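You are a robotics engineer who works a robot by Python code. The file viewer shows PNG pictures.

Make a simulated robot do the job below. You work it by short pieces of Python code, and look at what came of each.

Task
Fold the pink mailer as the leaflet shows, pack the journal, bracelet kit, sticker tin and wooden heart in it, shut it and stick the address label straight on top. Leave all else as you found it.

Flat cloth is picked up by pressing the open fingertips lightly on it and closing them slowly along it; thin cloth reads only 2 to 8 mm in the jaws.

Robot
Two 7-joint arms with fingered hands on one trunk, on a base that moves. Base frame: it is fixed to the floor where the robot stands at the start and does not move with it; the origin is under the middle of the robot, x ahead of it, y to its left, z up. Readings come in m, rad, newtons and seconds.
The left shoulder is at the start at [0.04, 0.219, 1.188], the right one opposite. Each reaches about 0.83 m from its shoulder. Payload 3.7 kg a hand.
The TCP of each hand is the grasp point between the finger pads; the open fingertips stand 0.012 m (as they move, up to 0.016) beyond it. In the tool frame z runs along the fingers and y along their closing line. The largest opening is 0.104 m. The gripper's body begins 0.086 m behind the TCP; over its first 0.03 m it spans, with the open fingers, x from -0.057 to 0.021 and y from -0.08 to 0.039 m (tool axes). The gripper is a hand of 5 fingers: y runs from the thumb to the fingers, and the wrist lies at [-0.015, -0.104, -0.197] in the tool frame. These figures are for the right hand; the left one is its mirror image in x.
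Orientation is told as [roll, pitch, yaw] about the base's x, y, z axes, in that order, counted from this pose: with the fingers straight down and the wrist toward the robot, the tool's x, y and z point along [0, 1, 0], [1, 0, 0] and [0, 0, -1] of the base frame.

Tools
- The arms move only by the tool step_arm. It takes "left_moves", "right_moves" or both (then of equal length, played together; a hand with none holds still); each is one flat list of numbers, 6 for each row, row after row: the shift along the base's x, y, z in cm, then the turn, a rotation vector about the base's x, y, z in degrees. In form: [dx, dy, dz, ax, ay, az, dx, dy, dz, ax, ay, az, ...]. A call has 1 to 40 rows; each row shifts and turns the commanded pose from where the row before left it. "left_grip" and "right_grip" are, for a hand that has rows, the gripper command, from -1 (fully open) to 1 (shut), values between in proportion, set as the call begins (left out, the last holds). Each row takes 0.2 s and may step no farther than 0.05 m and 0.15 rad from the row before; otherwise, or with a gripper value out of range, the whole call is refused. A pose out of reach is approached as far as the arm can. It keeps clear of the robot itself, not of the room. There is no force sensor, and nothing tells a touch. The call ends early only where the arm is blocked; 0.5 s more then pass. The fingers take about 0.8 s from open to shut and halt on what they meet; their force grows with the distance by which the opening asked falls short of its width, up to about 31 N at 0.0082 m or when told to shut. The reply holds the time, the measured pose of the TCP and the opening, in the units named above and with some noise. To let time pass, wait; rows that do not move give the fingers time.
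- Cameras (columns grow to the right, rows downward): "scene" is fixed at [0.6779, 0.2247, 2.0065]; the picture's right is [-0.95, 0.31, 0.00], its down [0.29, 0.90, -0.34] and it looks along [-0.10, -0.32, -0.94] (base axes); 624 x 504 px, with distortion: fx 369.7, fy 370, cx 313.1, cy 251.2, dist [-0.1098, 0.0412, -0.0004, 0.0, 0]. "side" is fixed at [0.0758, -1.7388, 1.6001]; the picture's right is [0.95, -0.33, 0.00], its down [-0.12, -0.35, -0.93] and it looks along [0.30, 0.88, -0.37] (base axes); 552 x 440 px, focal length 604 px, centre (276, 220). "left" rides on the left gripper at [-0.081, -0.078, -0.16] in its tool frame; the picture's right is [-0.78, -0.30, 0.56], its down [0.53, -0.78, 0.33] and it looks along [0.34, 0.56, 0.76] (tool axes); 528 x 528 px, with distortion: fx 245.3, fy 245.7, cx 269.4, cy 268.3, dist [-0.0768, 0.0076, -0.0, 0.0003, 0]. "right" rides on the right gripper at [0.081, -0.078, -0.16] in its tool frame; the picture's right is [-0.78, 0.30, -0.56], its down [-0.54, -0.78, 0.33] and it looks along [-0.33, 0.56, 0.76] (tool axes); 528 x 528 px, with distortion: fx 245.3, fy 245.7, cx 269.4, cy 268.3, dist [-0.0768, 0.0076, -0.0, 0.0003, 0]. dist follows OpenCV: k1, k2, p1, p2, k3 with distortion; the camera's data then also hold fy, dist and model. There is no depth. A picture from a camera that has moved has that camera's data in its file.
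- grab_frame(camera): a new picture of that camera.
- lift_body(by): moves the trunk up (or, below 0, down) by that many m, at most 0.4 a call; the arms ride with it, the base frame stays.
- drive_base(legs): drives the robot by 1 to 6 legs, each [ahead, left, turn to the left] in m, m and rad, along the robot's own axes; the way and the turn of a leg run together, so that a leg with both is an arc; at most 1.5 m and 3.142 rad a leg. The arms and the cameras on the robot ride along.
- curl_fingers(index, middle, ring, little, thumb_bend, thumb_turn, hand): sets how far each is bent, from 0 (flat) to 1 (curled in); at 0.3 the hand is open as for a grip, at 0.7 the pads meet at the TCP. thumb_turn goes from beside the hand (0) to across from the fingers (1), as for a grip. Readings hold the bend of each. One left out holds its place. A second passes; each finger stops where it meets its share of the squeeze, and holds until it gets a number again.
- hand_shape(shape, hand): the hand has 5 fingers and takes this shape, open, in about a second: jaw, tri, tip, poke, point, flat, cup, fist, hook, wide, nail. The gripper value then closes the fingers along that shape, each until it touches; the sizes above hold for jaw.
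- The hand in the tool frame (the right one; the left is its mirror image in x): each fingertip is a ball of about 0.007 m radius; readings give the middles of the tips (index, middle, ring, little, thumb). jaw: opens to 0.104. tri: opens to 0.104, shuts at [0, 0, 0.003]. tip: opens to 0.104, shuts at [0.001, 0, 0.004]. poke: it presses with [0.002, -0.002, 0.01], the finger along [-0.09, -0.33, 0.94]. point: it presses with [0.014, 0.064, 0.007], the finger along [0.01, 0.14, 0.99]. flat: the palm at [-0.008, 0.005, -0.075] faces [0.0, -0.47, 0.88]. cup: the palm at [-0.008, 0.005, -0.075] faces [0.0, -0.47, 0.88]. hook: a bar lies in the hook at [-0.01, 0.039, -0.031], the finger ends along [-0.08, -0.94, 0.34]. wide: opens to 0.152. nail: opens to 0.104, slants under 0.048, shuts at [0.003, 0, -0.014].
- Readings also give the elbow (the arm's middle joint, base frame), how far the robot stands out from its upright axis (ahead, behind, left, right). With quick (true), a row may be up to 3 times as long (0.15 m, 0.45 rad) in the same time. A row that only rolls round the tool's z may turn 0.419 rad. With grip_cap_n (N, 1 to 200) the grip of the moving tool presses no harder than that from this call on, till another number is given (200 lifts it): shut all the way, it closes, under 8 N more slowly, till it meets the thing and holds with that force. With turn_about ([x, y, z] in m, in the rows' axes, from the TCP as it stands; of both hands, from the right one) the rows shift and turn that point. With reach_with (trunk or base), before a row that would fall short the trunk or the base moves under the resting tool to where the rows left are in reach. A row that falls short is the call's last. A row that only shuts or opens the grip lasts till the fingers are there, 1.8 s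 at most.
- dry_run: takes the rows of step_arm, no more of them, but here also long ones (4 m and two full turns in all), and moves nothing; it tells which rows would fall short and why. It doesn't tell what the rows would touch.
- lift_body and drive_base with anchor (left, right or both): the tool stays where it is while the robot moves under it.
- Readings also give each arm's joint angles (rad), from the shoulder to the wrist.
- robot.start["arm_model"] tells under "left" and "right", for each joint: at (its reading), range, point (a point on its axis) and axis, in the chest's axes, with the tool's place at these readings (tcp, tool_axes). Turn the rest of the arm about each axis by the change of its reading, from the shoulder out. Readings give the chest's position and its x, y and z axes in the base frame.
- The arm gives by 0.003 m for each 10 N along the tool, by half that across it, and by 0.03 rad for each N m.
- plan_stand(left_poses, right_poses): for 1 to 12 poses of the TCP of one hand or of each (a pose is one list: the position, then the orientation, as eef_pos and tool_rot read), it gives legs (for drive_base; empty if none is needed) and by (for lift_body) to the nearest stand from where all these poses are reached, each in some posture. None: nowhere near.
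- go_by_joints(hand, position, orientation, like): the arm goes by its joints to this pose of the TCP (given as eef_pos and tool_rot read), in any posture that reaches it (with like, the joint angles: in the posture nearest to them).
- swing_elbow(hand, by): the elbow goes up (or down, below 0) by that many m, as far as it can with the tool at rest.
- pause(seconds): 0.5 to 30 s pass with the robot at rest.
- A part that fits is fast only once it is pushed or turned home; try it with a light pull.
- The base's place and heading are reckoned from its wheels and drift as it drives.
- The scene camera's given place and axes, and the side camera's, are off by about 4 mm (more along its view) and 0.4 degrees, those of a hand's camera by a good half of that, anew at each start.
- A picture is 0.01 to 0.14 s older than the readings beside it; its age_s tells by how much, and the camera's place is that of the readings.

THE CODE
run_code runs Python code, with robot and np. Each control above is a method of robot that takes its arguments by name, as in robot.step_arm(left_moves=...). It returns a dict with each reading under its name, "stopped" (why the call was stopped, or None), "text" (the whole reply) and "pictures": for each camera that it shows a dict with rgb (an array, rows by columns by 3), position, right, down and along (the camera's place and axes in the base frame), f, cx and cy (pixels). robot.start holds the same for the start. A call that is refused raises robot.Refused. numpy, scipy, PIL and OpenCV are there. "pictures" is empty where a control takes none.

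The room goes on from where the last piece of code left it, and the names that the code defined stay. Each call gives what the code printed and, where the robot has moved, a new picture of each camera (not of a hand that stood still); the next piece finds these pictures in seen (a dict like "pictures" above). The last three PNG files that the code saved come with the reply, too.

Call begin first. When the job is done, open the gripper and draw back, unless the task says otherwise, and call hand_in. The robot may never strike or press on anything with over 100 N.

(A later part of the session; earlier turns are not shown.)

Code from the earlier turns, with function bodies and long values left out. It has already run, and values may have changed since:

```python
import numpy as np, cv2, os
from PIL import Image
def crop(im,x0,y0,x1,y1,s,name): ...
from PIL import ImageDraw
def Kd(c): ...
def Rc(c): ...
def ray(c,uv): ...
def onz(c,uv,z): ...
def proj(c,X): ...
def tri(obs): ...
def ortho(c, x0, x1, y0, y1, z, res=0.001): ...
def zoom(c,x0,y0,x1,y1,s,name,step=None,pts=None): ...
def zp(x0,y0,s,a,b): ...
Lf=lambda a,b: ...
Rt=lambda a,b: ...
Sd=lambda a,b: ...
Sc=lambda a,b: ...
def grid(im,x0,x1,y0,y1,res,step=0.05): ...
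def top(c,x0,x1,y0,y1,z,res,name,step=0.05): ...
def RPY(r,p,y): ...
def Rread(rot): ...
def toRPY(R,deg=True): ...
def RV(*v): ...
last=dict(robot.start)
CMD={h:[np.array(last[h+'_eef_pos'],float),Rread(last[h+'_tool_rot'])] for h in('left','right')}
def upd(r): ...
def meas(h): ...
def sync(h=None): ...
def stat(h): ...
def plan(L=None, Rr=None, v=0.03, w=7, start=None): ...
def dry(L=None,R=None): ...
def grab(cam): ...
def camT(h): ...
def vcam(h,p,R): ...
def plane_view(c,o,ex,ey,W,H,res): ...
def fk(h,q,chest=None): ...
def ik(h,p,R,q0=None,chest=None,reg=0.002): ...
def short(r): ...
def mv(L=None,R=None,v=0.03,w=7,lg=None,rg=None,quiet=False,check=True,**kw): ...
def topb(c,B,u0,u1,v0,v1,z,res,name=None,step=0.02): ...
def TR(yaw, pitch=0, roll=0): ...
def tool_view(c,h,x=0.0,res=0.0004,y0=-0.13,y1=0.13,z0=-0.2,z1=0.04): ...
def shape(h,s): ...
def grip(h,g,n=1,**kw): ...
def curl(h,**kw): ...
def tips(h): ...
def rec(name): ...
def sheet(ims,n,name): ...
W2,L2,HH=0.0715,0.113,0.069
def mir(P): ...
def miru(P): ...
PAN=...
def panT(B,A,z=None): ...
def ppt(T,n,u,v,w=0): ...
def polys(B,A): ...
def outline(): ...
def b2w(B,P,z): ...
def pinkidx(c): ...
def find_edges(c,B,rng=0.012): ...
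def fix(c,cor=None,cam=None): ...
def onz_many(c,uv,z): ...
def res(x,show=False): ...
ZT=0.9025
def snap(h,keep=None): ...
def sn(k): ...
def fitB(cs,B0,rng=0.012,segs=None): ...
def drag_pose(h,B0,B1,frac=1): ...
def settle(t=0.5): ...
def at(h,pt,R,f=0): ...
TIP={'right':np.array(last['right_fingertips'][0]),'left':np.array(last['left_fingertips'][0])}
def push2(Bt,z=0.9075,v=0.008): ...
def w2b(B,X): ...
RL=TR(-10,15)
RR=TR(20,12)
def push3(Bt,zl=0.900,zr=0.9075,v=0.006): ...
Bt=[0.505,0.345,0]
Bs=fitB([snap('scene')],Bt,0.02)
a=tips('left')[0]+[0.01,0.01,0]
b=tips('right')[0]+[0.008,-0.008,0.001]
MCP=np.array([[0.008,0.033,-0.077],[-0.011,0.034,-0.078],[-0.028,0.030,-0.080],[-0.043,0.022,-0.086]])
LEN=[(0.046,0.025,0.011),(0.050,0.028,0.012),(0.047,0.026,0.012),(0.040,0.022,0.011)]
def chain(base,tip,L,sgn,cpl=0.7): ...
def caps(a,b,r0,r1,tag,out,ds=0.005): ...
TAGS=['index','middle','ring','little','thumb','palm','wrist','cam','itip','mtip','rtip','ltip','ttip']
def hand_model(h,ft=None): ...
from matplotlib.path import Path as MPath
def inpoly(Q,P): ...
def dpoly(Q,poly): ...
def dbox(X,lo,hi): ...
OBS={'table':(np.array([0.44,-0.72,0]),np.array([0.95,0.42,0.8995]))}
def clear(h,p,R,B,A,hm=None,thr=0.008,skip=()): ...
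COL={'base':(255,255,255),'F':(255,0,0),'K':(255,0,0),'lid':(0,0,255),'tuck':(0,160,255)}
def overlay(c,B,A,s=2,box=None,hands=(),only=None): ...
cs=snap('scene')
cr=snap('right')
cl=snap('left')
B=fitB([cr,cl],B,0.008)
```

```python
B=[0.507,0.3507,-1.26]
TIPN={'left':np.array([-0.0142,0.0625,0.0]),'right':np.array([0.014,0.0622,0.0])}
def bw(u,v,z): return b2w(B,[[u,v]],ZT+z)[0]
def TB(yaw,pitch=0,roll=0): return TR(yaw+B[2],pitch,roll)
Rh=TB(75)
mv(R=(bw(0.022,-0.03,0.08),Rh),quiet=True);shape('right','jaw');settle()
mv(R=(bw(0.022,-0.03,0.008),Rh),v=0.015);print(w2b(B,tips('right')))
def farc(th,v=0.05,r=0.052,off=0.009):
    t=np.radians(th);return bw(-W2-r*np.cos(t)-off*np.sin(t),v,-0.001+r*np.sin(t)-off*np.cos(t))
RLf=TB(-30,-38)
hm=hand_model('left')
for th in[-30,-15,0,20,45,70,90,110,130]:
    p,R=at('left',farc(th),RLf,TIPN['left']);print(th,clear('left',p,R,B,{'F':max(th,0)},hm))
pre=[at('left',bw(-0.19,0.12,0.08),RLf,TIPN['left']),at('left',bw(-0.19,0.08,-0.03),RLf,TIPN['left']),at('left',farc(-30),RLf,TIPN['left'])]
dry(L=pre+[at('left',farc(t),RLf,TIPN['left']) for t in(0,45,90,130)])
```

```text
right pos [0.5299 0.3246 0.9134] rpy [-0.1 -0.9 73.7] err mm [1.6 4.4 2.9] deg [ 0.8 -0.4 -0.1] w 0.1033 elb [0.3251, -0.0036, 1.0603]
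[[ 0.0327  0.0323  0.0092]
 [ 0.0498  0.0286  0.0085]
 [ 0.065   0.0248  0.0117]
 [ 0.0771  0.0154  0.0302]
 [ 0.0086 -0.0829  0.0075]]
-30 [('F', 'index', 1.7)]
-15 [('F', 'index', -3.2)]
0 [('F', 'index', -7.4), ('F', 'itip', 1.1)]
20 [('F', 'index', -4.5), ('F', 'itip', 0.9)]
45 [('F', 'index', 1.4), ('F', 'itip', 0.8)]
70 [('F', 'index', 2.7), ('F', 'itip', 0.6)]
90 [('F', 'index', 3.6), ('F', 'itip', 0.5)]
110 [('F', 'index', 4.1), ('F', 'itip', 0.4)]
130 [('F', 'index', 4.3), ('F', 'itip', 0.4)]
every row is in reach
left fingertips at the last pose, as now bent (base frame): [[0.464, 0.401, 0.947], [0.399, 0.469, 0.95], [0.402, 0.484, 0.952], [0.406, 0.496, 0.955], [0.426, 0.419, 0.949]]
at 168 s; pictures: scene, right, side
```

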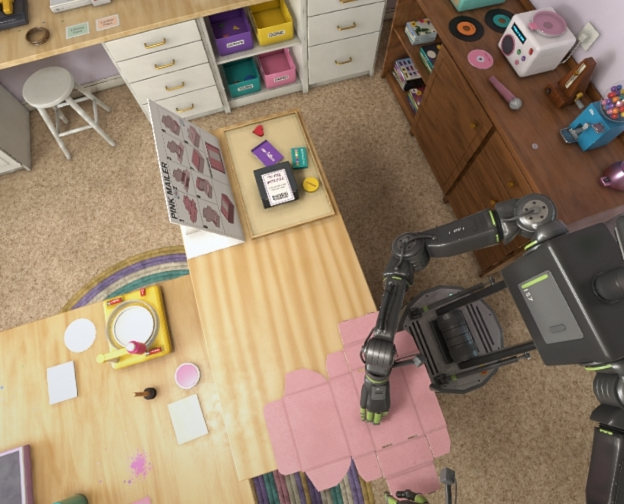

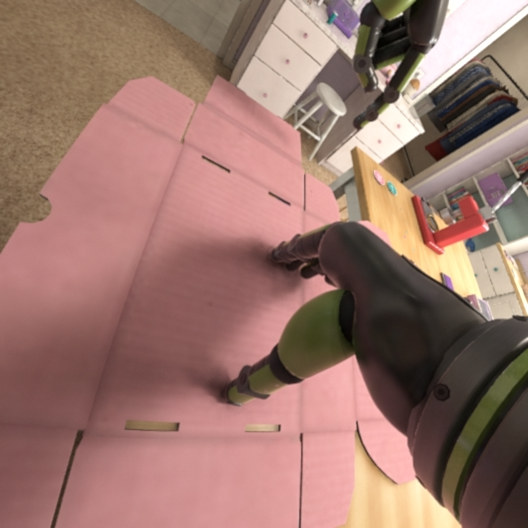

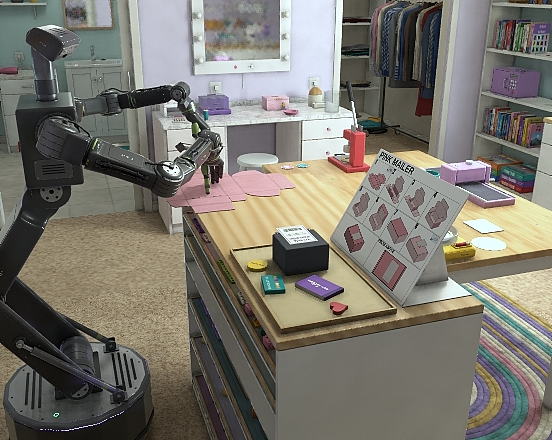

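```python
A={}
LT=lambda pt,R:at('left',pt,R,TIPN['left'])
RT=lambda pt,R:at('right',pt,R,TIPN['right'])
mv(L=[LT(bw(-0.17,0.14,0.09),RLf),LT(bw(-0.18,0.08,-0.04),RLf),LT(farc(-40),RLf)])
mv(L=[LT(farc(t),RLf) for t in range(-30,46,8)],v=0.01)
c1=snap('right');print(last['left_fingertips'][0],w2b(B,tips('left')[0]))
mv(L=[LT(farc(t),RLf) for t in range(50,91,8)],v=0.01)
c2=snap('right');print(last['left_fingertips'][0],w2b(B,tips('left')[0]))
sheet([overlay(c1,B,{'F':42},1.3),overlay(c2,B,{'F':90},1.3)],2,'a.png')
```

```text
left pos [0.3657 0.4385 0.8235] rpy [ -0.1 -37.7 -31.2] err mm [-2.1 -2.2  0.8] deg [ 0.1  0.3 -0. ] w 0.0959 elb [-0.096, 0.5556, 0.9161]
left pos [0.3549 0.4399 0.8898] rpy [  0.1 -38.  -31.3] err mm [-2.3 -1.  -1.3] deg [ 0.1 -0.1  0. ] w 0.0 elb [-0.0976, 0.5613, 0.9179]
[-0.0142, 0.0625, 0.0006] [[-0.1182  0.0487  0.0253]]
left pos [0.3907 0.4402 0.9143] rpy [ -0.1 -37.7 -31.3] err mm [-2.2  0.  -0.7] deg [ 0.1  0.3 -0.1] w 0.096 elb [-0.0506, 0.5624, 0.899]
[-0.0136, 0.0603, 0.0003] [[-0.0836  0.0512  0.0485]]
at 179 s; pictures: scene, right, left, side, a.png
```

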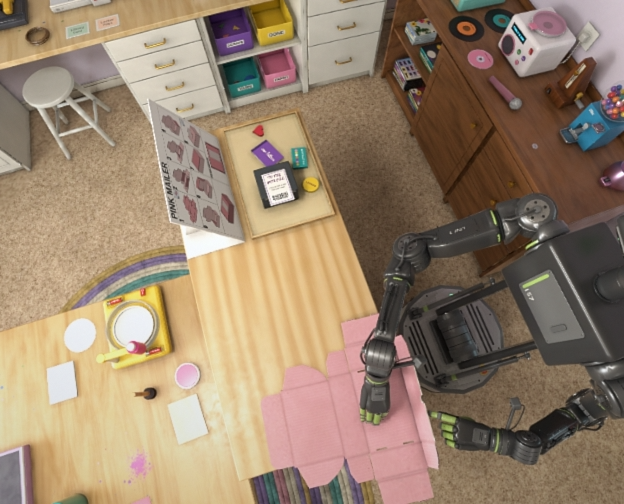

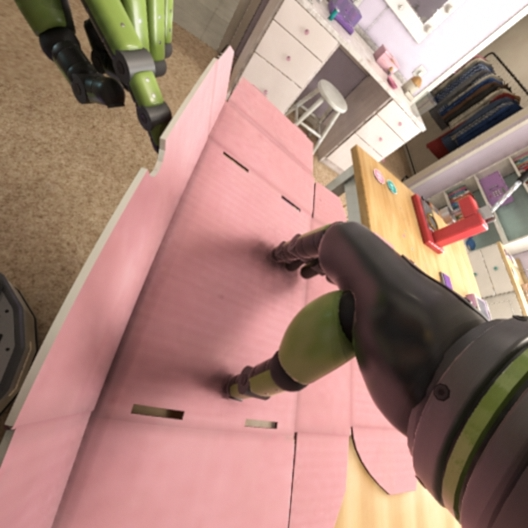

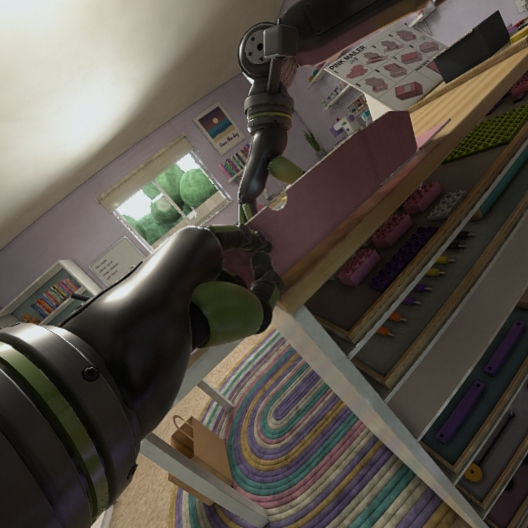

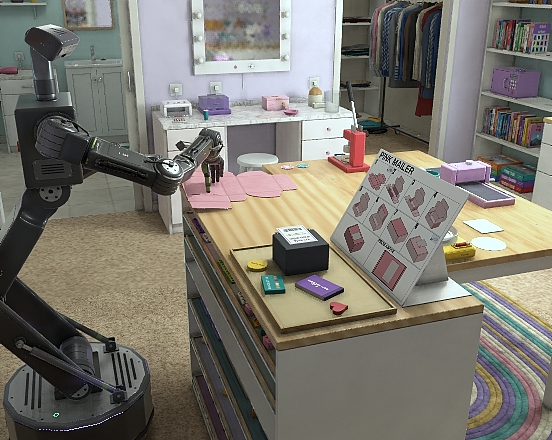

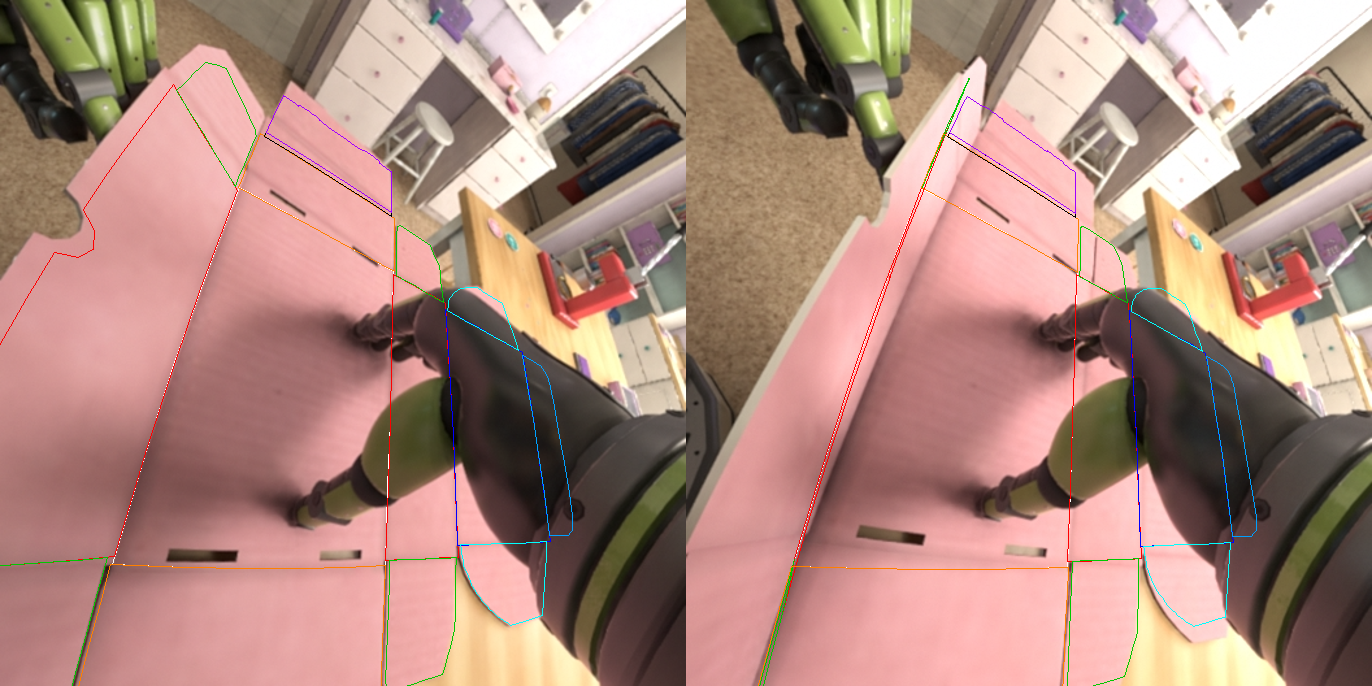

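```python
print(w2b(B,tips('right')),last['right_fingertips']);stat('right')
c0=snap('left');s0=snap('side')
mv(L=LT(bw(-0.16,0.05,0.03),RLf),v=0.008)
cr=snap('right');cl=snap('left');cs=snap('scene');s1=snap('side')
B=fitB([cs],B,0.02,segs=[3,4,5,6,7,8,9]);B=fitB([cr],B,0.01,segs=[3,4,5,6,7,8,9])
sheet([overlay(c0,None,{},3,(230,80,470,320)),overlay(cl,B,{'F':40},3,(230,80,470,320)),overlay(cr,B,{'F':40},1.36),overlay(s1,B,{'F':40},5,(160,120,304,250))],2,'a.png')
```

```text
[[ 0.0353  0.0324  0.0123]
 [ 0.0524  0.0286  0.0116]
 [ 0.0675  0.0249  0.0149]
 [ 0.0814  0.0171  0.0347]
 [ 0.0109 -0.0805  0.0134]] [[0.0061, 0.0583, 0.0026], [-0.0114, 0.0591, 0.0034], [-0.027, 0.0595, 0.0002], [-0.0425, 0.0557, -0.0195], [0.0, -0.0571, 0.0014]]
right pos [0.5323 0.3247 0.9174] rpy [-0.3 -0.1 73.5] err mm [4.  4.5 6.9] deg [-0.  -0.3 -0.2] w 0.0963 elb [0.3276, -0.0006, 1.0659]
left pos [0.3136 0.4409 0.8938] rpy [ -0.1 -37.8 -31.2] err mm [ 0.2 -1.  -0.2] deg [0.  0.2 0. ] w 0.096 elb [-0.143, 0.5606, 0.9483]
B [ 0.5184  0.3557 -6.451 ] n 60 rms 1.24
B [ 0.5172  0.3587 -6.8367] n 12 rms 0.77
at 188 s; pictures: scene, right, left, side, a.png
```

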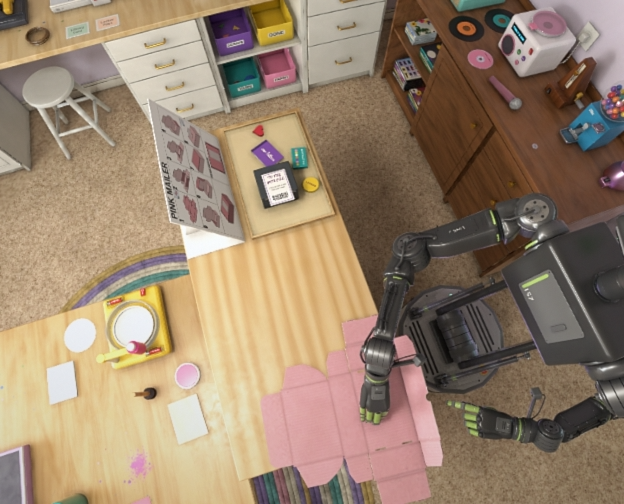

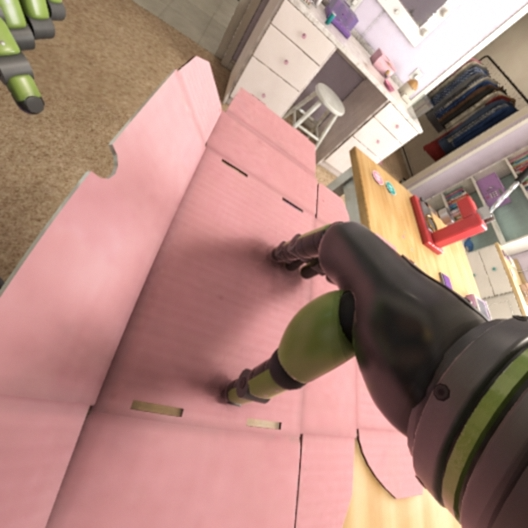

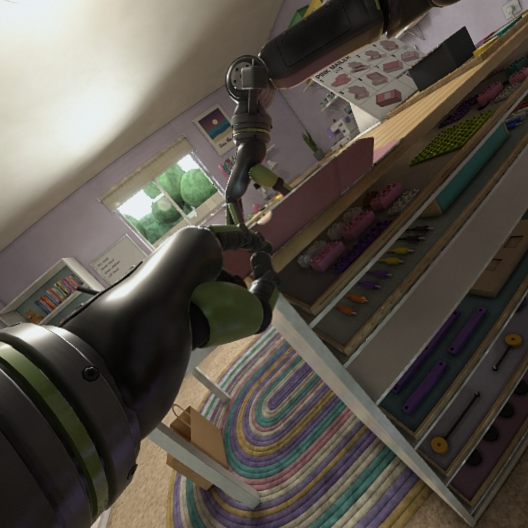

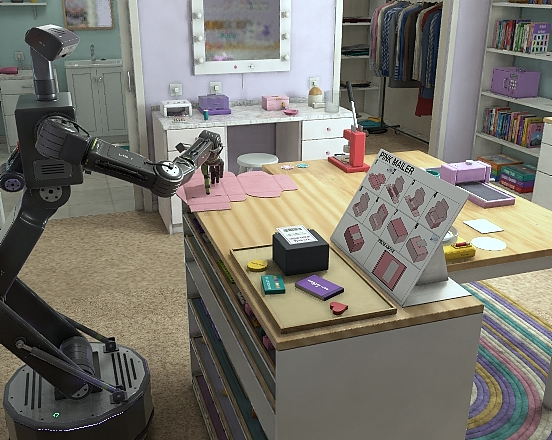

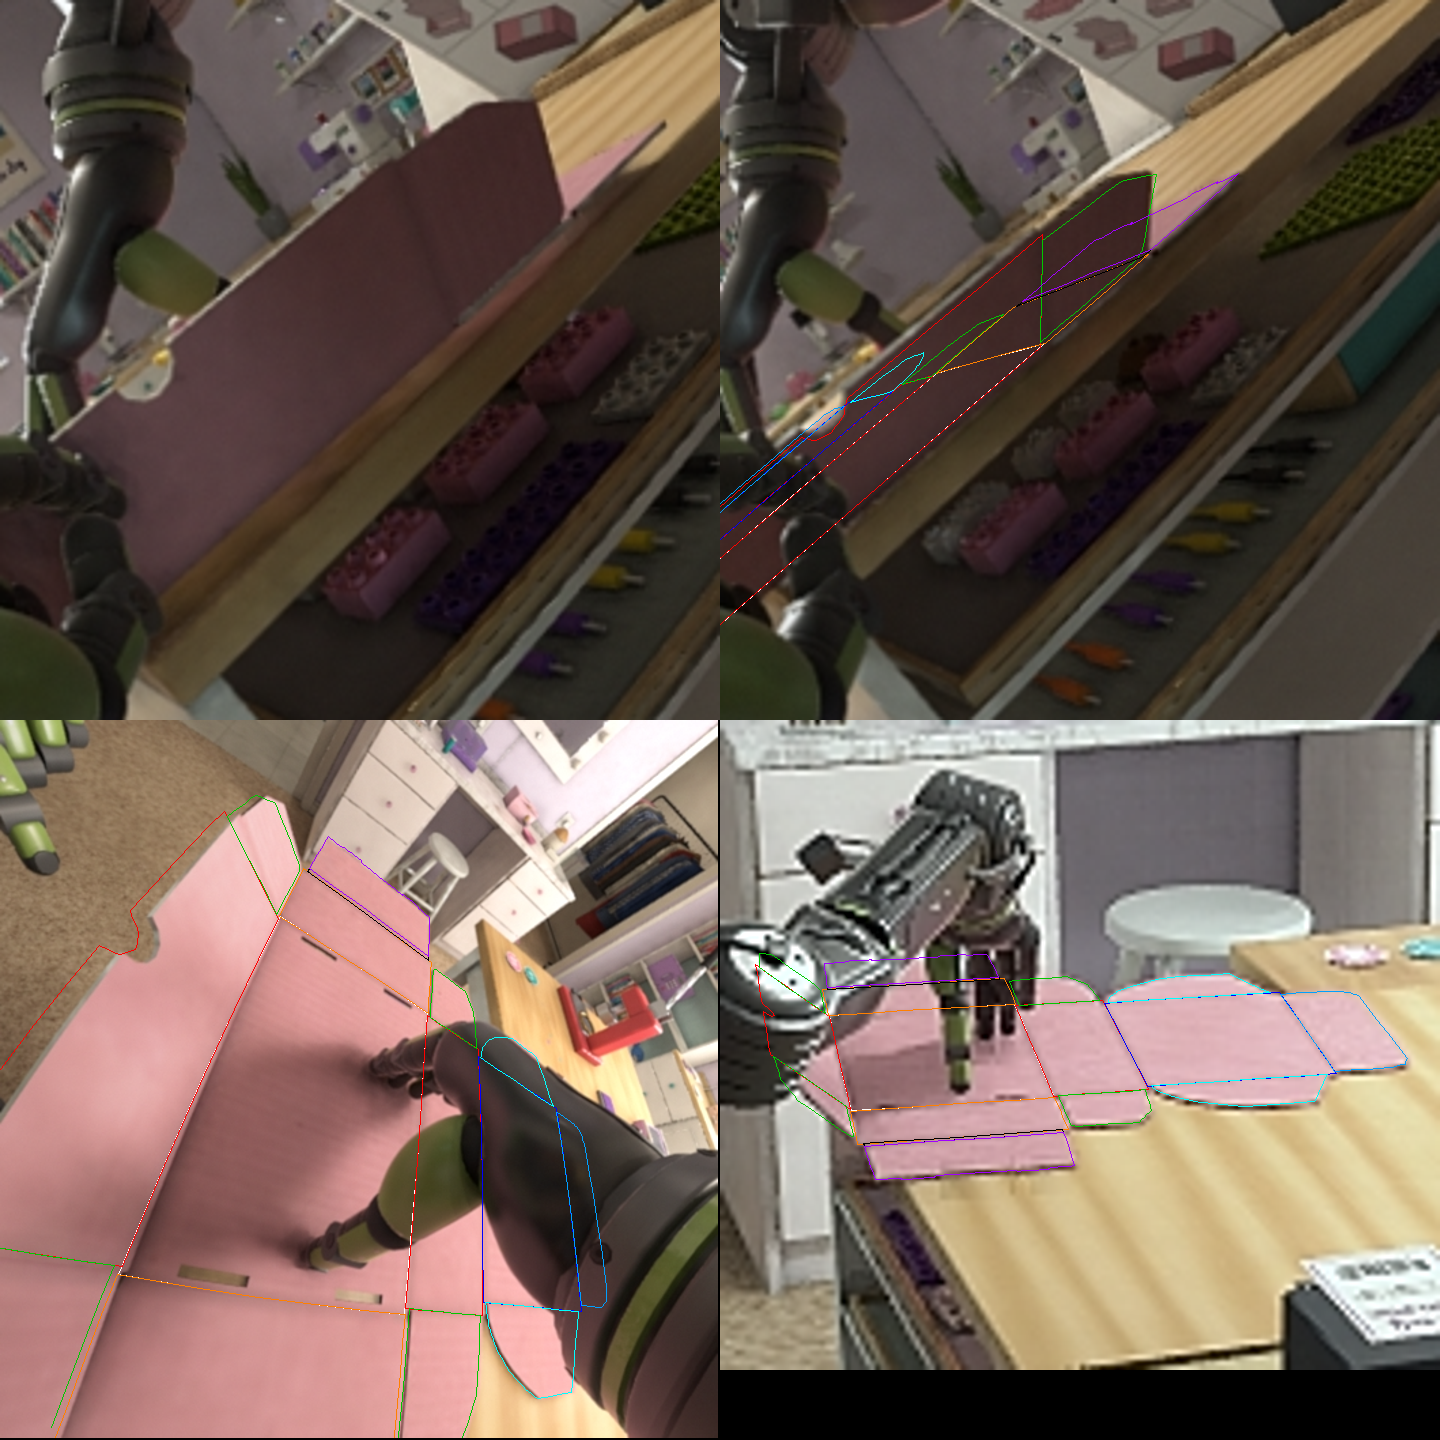

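```python
B=[0.5178,0.357,-6.6]
def hinge_lines(c,B,A,name,angs,pts,s=2,box=None,w=0.0,im=None):
    H,W=np.asarray(c['rgb']).shape[:2];x0,y0,x1,y1=box or (0,0,W,H)
    if im is None: im=Image.fromarray(np.asarray(c['rgb'])[y0:y1,x0:x1]).resize((int((x1-x0)*s),int((y1-y0)*s)),Image.BICUBIC)
    d=ImageDraw.Draw(im)
    for k,a in enumerate(angs):
        T=panT(B,{**A,name:a},ZT-0.0012);P=np.array([ppt(T,name,u,v,w) for u,v in pts]);Q=np.concatenate([np.linspace(P[i],P[i+1],10) for i in range(len(P)-1)])
        uv=(proj(c,Q)-[x0-.5,y0-.5])*s;col=[(0,0,255),(0,130,0)][k%2]
        for p_,q_ in zip(uv[:-1:2],uv[1::2]):
            if min(p_.min(),q_.min())>-3000:d.line([tuple(p_),tuple(q_)],fill=col)
        d.text(tuple(uv[0]),str(a),fill=col);d.text(tuple(uv[-1]),str(a),fill=col)
    return im
Rh=TB(80)
p,R=CMD['right'];mv(R=(p+[0,0,0.025],R),quiet=True)
mv(R=(bw(-0.012,0.0,0.03),Rh),rg=-0.3,quiet=True)
mv(R=(bw(-0.012,0.0,0.013),Rh),v=0.01);print(w2b(B,tips('right')))
mv(R=(bw(-0.012,-0.002,0.001),Rh),v=0.004);print(w2b(B,tips('right')),last['right_fingertips'])
RLf=TB(-20,-35)
hm=hand_model('left')
for th in[45,70,90,110,130]:
    p,R=LT(farc(th,0.024,0.058),RLf);print(th,clear('left',p,R,B,{'F':th},hm),clear('right',*meas('right'),B,{'F':th},skip=['base']))
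mv(L=[LT(farc(t,0.024,0.058),RLf) for t in range(25,106,8)],v=0.01);stat('right')
c2=snap('right');print(last['left_fingertips'][0],w2b(B,tips('left')[0]))
mv(L=LT(farc(60,0.024,0.058,0.02),RLf),v=0.008);stat('right')
c3=snap('right');B=fitB([snap('scene')],B,0.02,segs=[3,4,5,6,7,8,9])
E_=[(-.1405,-.08),(-.1405,.11)]
sheet([hinge_lines(c2,B,{},'F',range(60,121,10),E_,2,(0,0,350,450)),hinge_lines(c3,B,{},'F',range(60,121,10),E_,2,(0,0,350,450))],2,'a.png')
```

```text
right pos [0.5061 0.3612 0.9158] rpy [ 0.2  0.  73.6] err mm [0.2 2.8 0.3] deg [0.1 0.2 0.2] w 0.0684 elb [0.3291, 0.0149, 1.0609]
[[-0.0114  0.0426  0.0097]
 [ 0.005   0.0409  0.0088]
 [ 0.0217  0.0393  0.0131]
 [ 0.0377  0.0387  0.0264]
 [-0.0197 -0.0378  0.0097]]
right pos [0.5062 0.3616 0.9153] rpy [-0.2 -0.3 73.8] err mm [ 0.6  5.2 11.8] deg [ 0.2 -0.3  0.4] w 0.0675 elb [0.3304, 0.0147, 1.0657]
[[-0.0114  0.0448  0.0086]
 [ 0.005   0.0414  0.0085]
 [ 0.0216  0.0398  0.013 ]
 [ 0.0375  0.0393  0.0265]
 [-0.0195 -0.0379  0.0089]] [[0.0063, 0.0411, 0.0044], [-0.0104, 0.0404, 0.0045], [-0.0271, 0.0417, 0.0001], [-0.0429, 0.0439, -0.0133], [0.0005, -0.0418, 0.0037]]
45 [('F', 'index', 1.6), ('F', 'itip', 1.0)] [('table', 'itip', 4.6), ('table', 'mtip', 4.5), ('table', 'ttip', 4.9)]
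70 [('F', 'index', 3.4), ('F', 'itip', 1.1)] [('table', 'itip', 4.6), ('table', 'mtip', 4.5), ('table', 'ttip', 4.9)]
90 [('F', 'index', 4.5), ('F', 'itip', 1.2)] [('table', 'itip', 4.6), ('table', 'mtip', 4.5), ('table', 'ttip', 4.9)]
110 [('F', 'index', 5.1), ('F', 'itip', 1.1)] [('table', 'itip', 4.6), ('table', 'mtip', 4.5), ('table', 'ttip', 4.9)]
130 [('F', 'index', 5.2), ('F', 'itip', 1.1)] [('F', 'index', 5.7), ('F', 'thumb', -3.2), ('table', 'itip', 4.6), ('table', 'mtip', 4.5), ('table', 'ttip', 4.9)]
left pos [0.415  0.4224 0.9258] rpy [ -0.1 -35.2 -26.6] err mm [-1.4 -1.6  1.8] deg [-0.1 -0.1 -0. ] w 0.0 elb [-0.011, 0.5467, 0.8838]
right pos [0.5074 0.3606 0.9138] rpy [-0.2 -0.3 73.9] err mm [ 1.8  4.2 10.3] deg [ 0.2 -0.3  0.5] w 0.0667 elb [0.3304, 0.0147, 1.0657]
[-0.0135, 0.067, -0.0015] [[-0.0636  0.022   0.0631]]
left pos [0.3647 0.429  0.9056] rpy [ -0.  -35.1 -26.3] err mm [ 0.6 -1.  -0.3] deg [-0.1 -0.1  0.3] w 0.0 elb [-0.0819, 0.5479, 0.9082]
right pos [0.5054 0.36   0.9138] rpy [-0.1 -0.2 73.7] err mm [-0.2  3.6 10.3] deg [ 0.1 -0.1  0.3] w 0.0627 elb [0.3304, 0.0147, 1.0657]
B [ 0.5185  0.3557 -6.4736] n 58 rms 1.32
at 201 s; pictures: scene, right, left, side, a.png
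```

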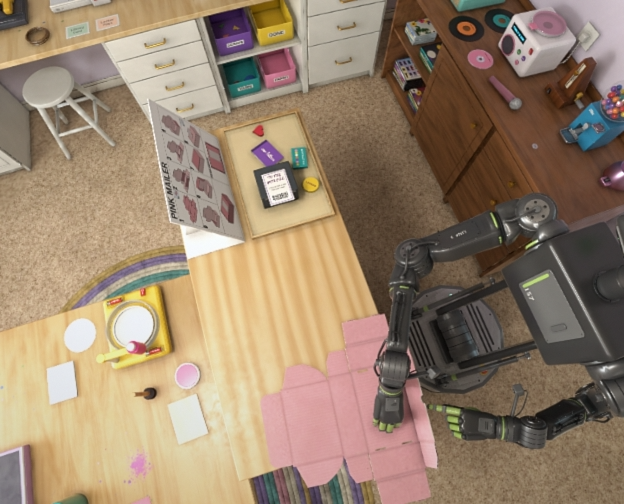

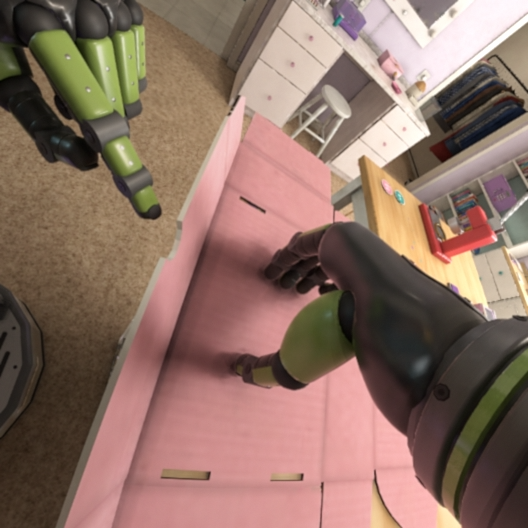

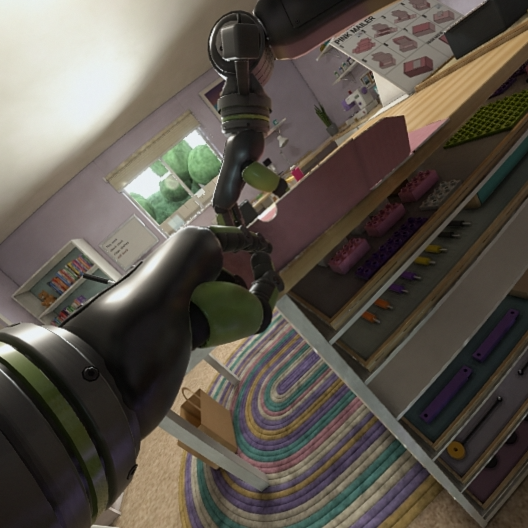

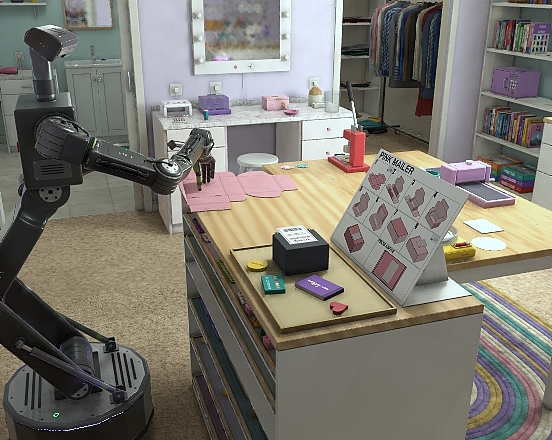

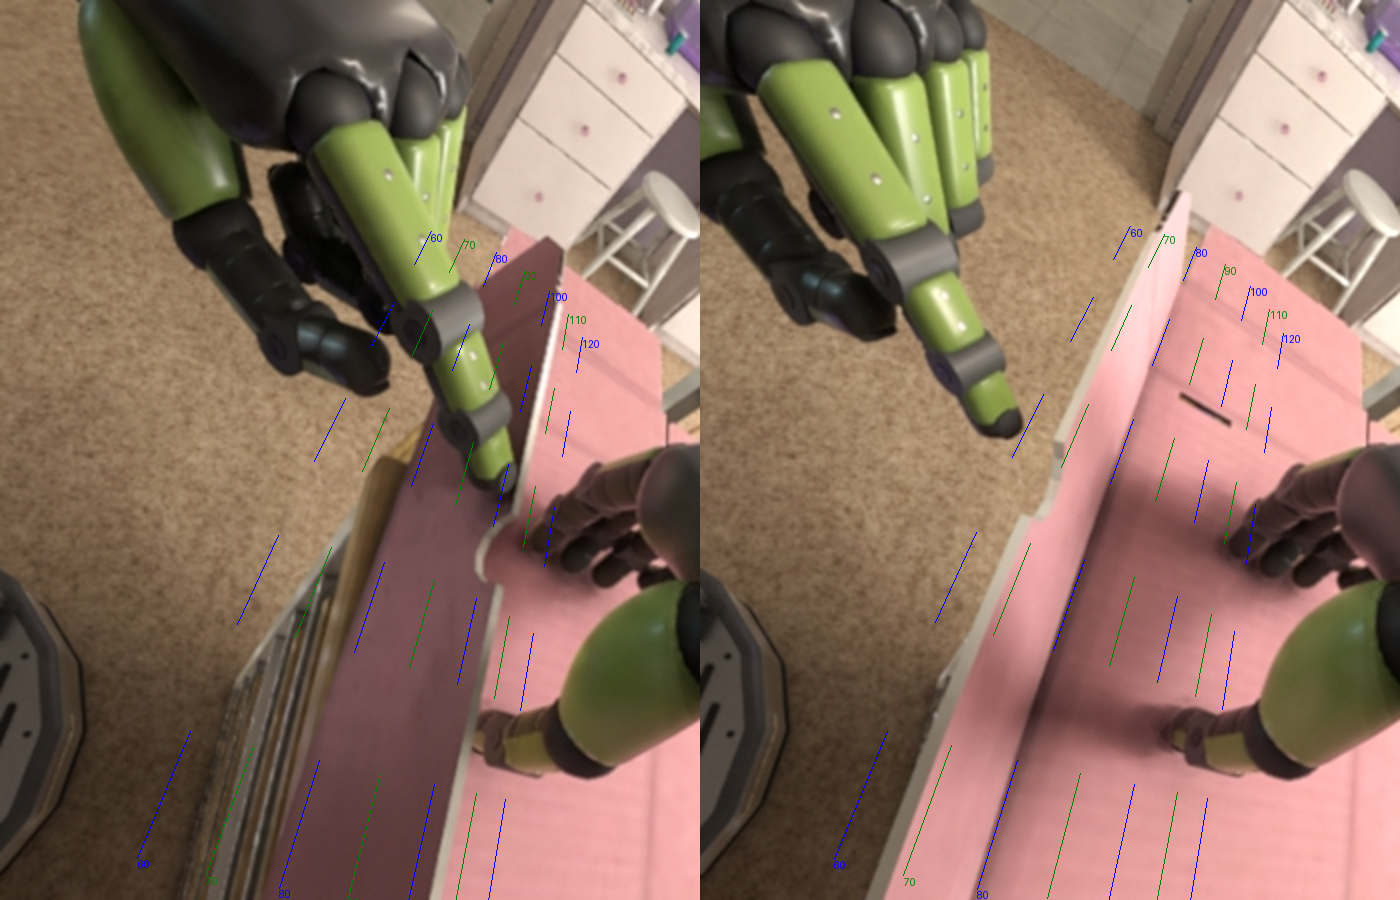

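```python
B=[0.5182,0.3565,-6.5]
Rh=TB(85)
p,R=CMD['right'];mv(R=(p+[0,0,0.022],R),quiet=True,v=0.008)
mv(R=(bw(0.014,0.0,0.022),Rh),quiet=True)
mv(R=(bw(0.014,-0.002,0.005),Rh),v=0.005);print(w2b(B,tips('right')))
RLf=TB(-15,-25)
for th in[70,90,110,130,140]:
    p,R=LT(farc(th,0.024,0.053),RLf);print(th,clear('left',p,R,B,{'F':th},hm),clear('right',*meas('right'),B,{'F':th},skip=['base']))
def overF(thm,r=0.053,v=0.024):
    mv(L=[LT(farc(t,v,r),RLf) for t in np.linspace(55,thm,11)],v=0.01);stat('right')
    c2=snap('right');print(last['left_fingertips'][0],w2b(B,tips('left')[0]))
    mv(L=[LT(farc(t,v,r),RLf) for t in np.linspace(thm,60,7)],v=0.015,quiet=True)
    c3=snap('right')
    sheet([hinge_lines(c2,B,{},'F',range(100,151,10),E_,2,(0,0,350,528)),hinge_lines(c3,B,{},'F',range(70,111,5),E_,2,(0,0,350,528))],2,'a.png')
overF(128)
fitB([snap('scene')],B,0.02,segs=[3,4,5,6,7,8,9])
```

```text
right pos [0.5321 0.3567 0.9143] rpy [-0.1 -0.5 78.6] err mm [0.2 3.8 6.8] deg [ 0.4 -0.1  0.1] w 0.0676 elb [0.335, 0.0308, 1.0733]
[[ 0.011   0.0431  0.0082]
 [ 0.0278  0.041   0.0086]
 [ 0.0443  0.041   0.0121]
 [ 0.0603  0.0417  0.0255]
 [ 0.0106 -0.0402  0.0092]]
70 [('F', 'index', 2.9), ('F', 'itip', 1.2)] [('table', 'itip', 4.2), ('table', 'mtip', 4.6), ('table', 'ttip', 5.2)]
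90 [('F', 'index', 4.2), ('F', 'itip', 1.3)] [('table', 'itip', 4.2), ('table', 'mtip', 4.6), ('table', 'ttip', 5.2)]
110 [('F', 'index', 5.1), ('F', 'itip', 1.3)] [('table', 'itip', 4.2), ('table', 'mtip', 4.6), ('table', 'ttip', 5.2)]
130 [('F', 'index', 5.5), ('F', 'itip', 1.2)] [('table', 'itip', 4.2), ('table', 'mtip', 4.6), ('table', 'ttip', 5.2)]
140 [('F', 'index', 5.5), ('F', 'itip', 1.2)] [('table', 'itip', 4.2), ('table', 'mtip', 4.6), ('table', 'ttip', 5.2)]
DRY ['left hand would fall short: row 2 (row 2: joint 4 at its end (1 is at the shoulder); short by 0.003 m and 0.052 rad; another posture of the arm reaches the last pose; with reach_with the robot looks for a place from which the rows are in reach)']
Traceback (most recent call last):
  File "code30", line 16, in <module>
    overF(128)
    ~~~~~^^^^^
  File "code30", line 11, in overF
    mv(L=[LT(farc(t,v,r),RLf) for t in np.linspace(55,thm,11)],v=0.01);stat('right')
    ~~^^^^^^^^^^^^^^^^^^^^^^^^^^^^^^^^^^^^^^^^^^^^^^^^^^^^^^^^^^^^^^^^
  File "code8", line 36, in mv
    raise RuntimeError('would fall short')
RuntimeError: would fall short
at 204 s; pictures: scene, right, side
```

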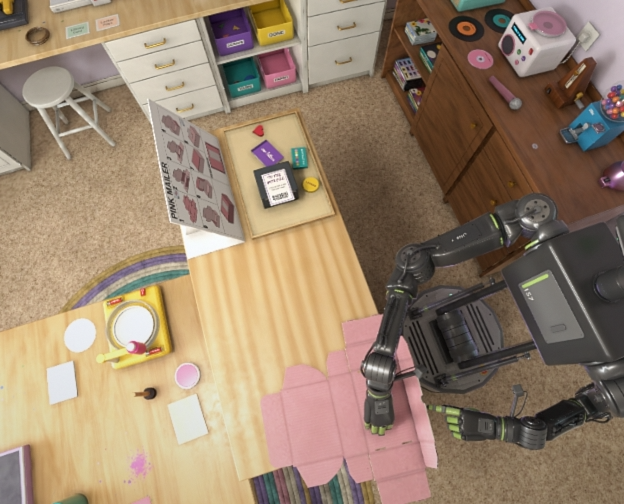

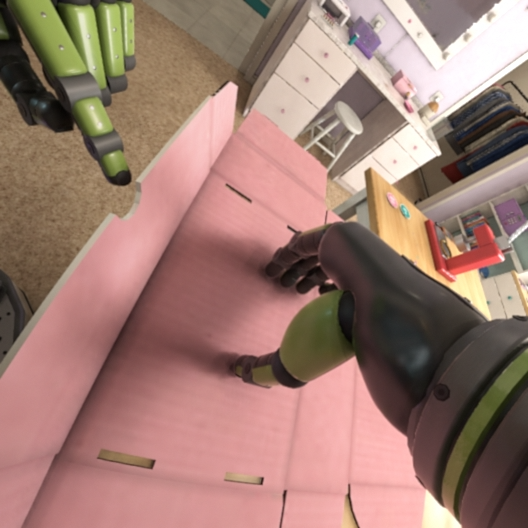

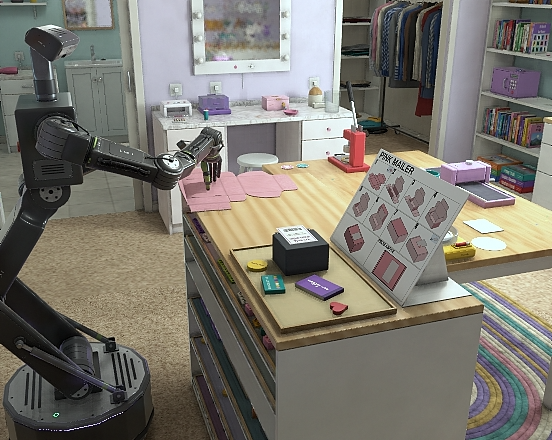

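```python
RLf=TB(-25,-34)
overF(128)
fitB([snap('scene')],B,0.02,segs=[3,4,5,6,7,8,9])
```

```text
left pos [0.4373 0.4253 0.9136] rpy [  0.1 -34.1 -31.9] err mm [-1.2  0.6 -0.3] deg [ 0.  -0.2 -0.3] w 0.0961 elb [0.0162, 0.5746, 0.8928]
right pos [0.5323 0.3565 0.9142] rpy [-0.2 -0.3 78.5] err mm [0.4 3.6 6.7] deg [ 0.3 -0.2 -0. ] w 0.067 elb [0.3324, 0.0307, 1.073]
[-0.0138, 0.062, -0.0001] [[-0.0478  0.0247  0.046 ]]
B [ 0.5193  0.356  -6.732 ] n 58 rms 1.43
at 209 s; pictures: scene, left, side, a.png
```

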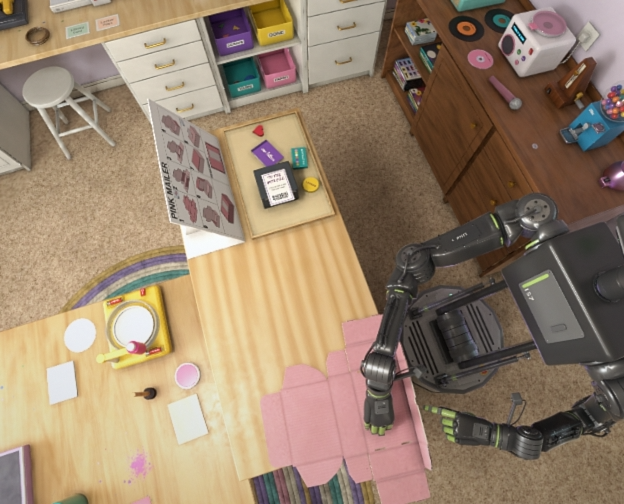

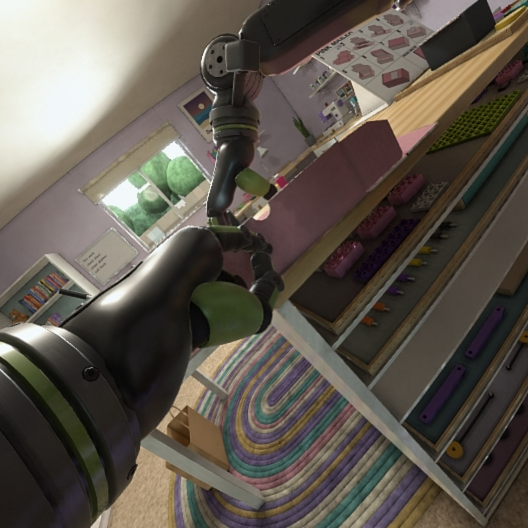

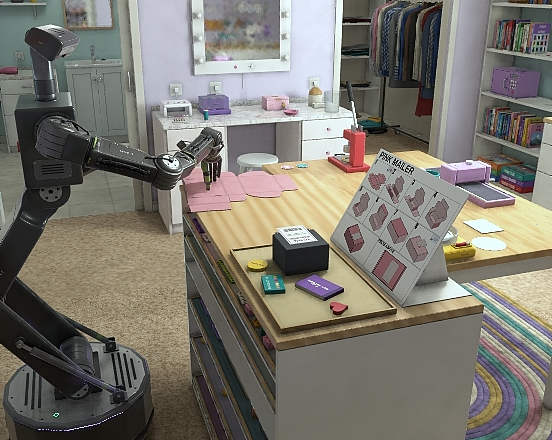

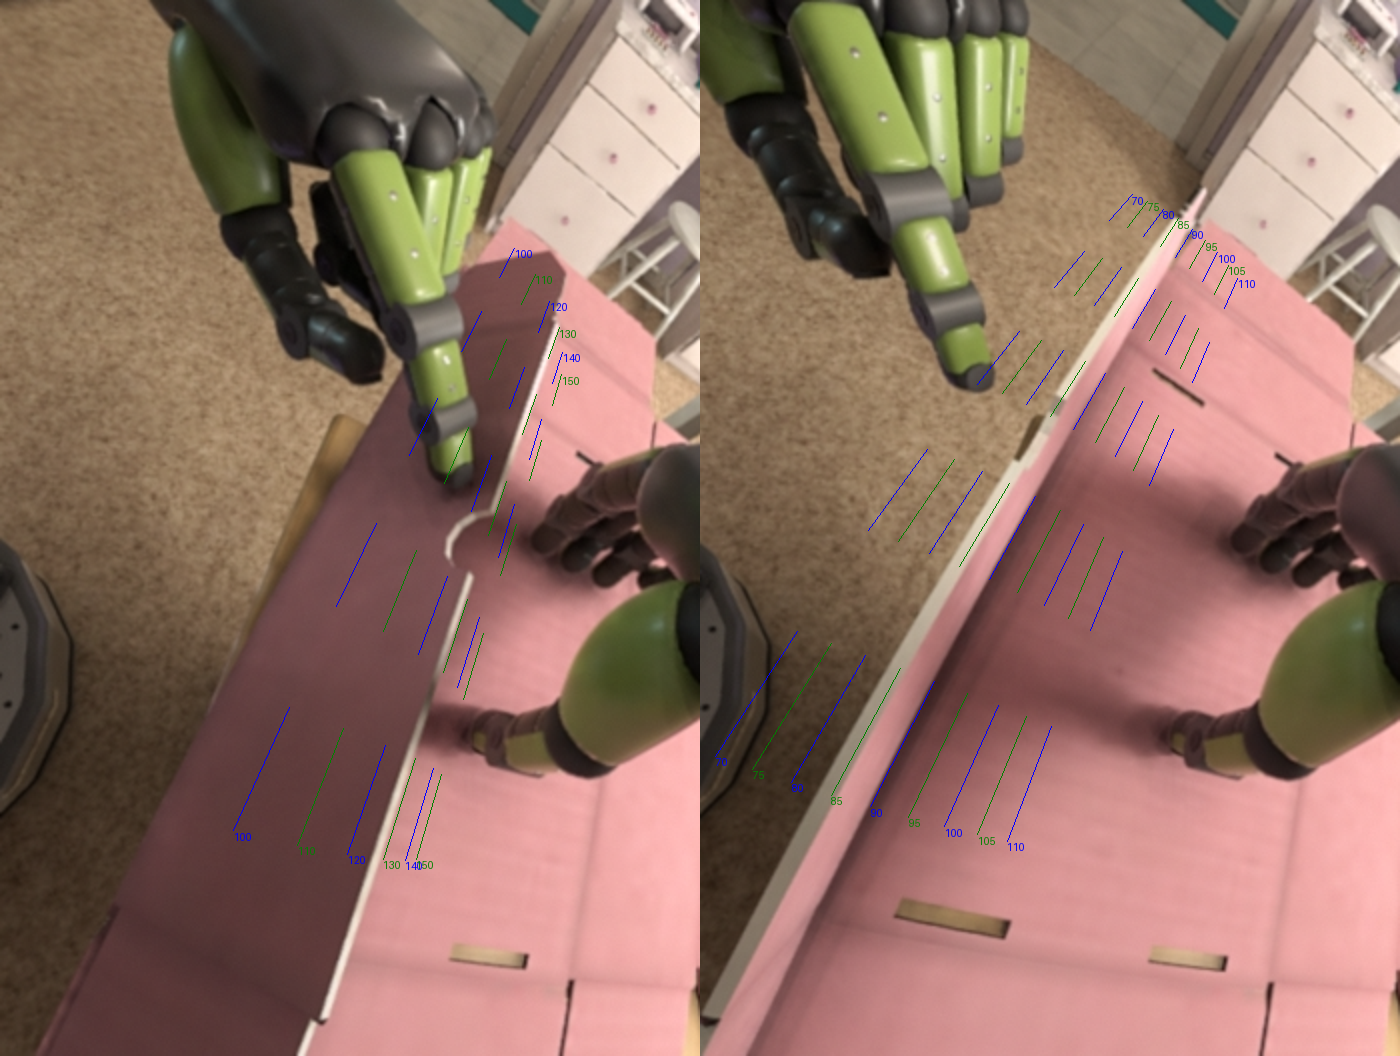

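```python
B=[0.5188,0.3563,-6.65]
overF(134)
mv(L=[LT(bw(-0.16,0.10,0.05),RLf),LT(bw(-0.12,0.25,0.14),TB(-35,-25))])
cs=snap('scene')
for z in(0.2,0.3): print([onz(cs,p,z) for p in[(447,287),(447,392),(503,340),(398,330)]])
```

```text
left pos [0.4421 0.4233 0.9112] rpy [  0.1 -34.3 -31.8] err mm [-1.8 -0.8  0.3] deg [-0.1 -0.3 -0.2] w 0.0001 elb [0.0188, 0.5747, 0.8928]
right pos [0.5329 0.3575 0.9148] rpy [-0.2 -0.3 78.7] err mm [1.  4.6 7.3] deg [ 0.3 -0.2  0.2] w 0.0671 elb [0.3341, 0.0298, 1.0729]
[-0.0141, 0.0608, 0.0001] [[-0.0444  0.0235  0.0428]]
left pos [0.3972 0.6667 1.0163] rpy [ -0.1 -25.1 -41.7] err mm [ 1.5 -0.1  0.2] deg [-0.1 -0.  -0.1] w 0.0001 elb [0.0007, 0.7539, 1.0479]
[array([-0.0959,  0.0171,  0.2   ]), array([0.1107, 0.481 , 0.2   ]), array([-0.2536,  0.3527,  0.2   ]), array([0.2233, 0.1367, 0.2   ])]
[array([-0.053 ,  0.0286,  0.3   ]), array([0.1421, 0.4668, 0.3   ]), array([-0.2019,  0.3456,  0.3   ]), array([0.2485, 0.1415, 0.3   ])]
at 217 s; pictures: scene, left, side, a.png
```

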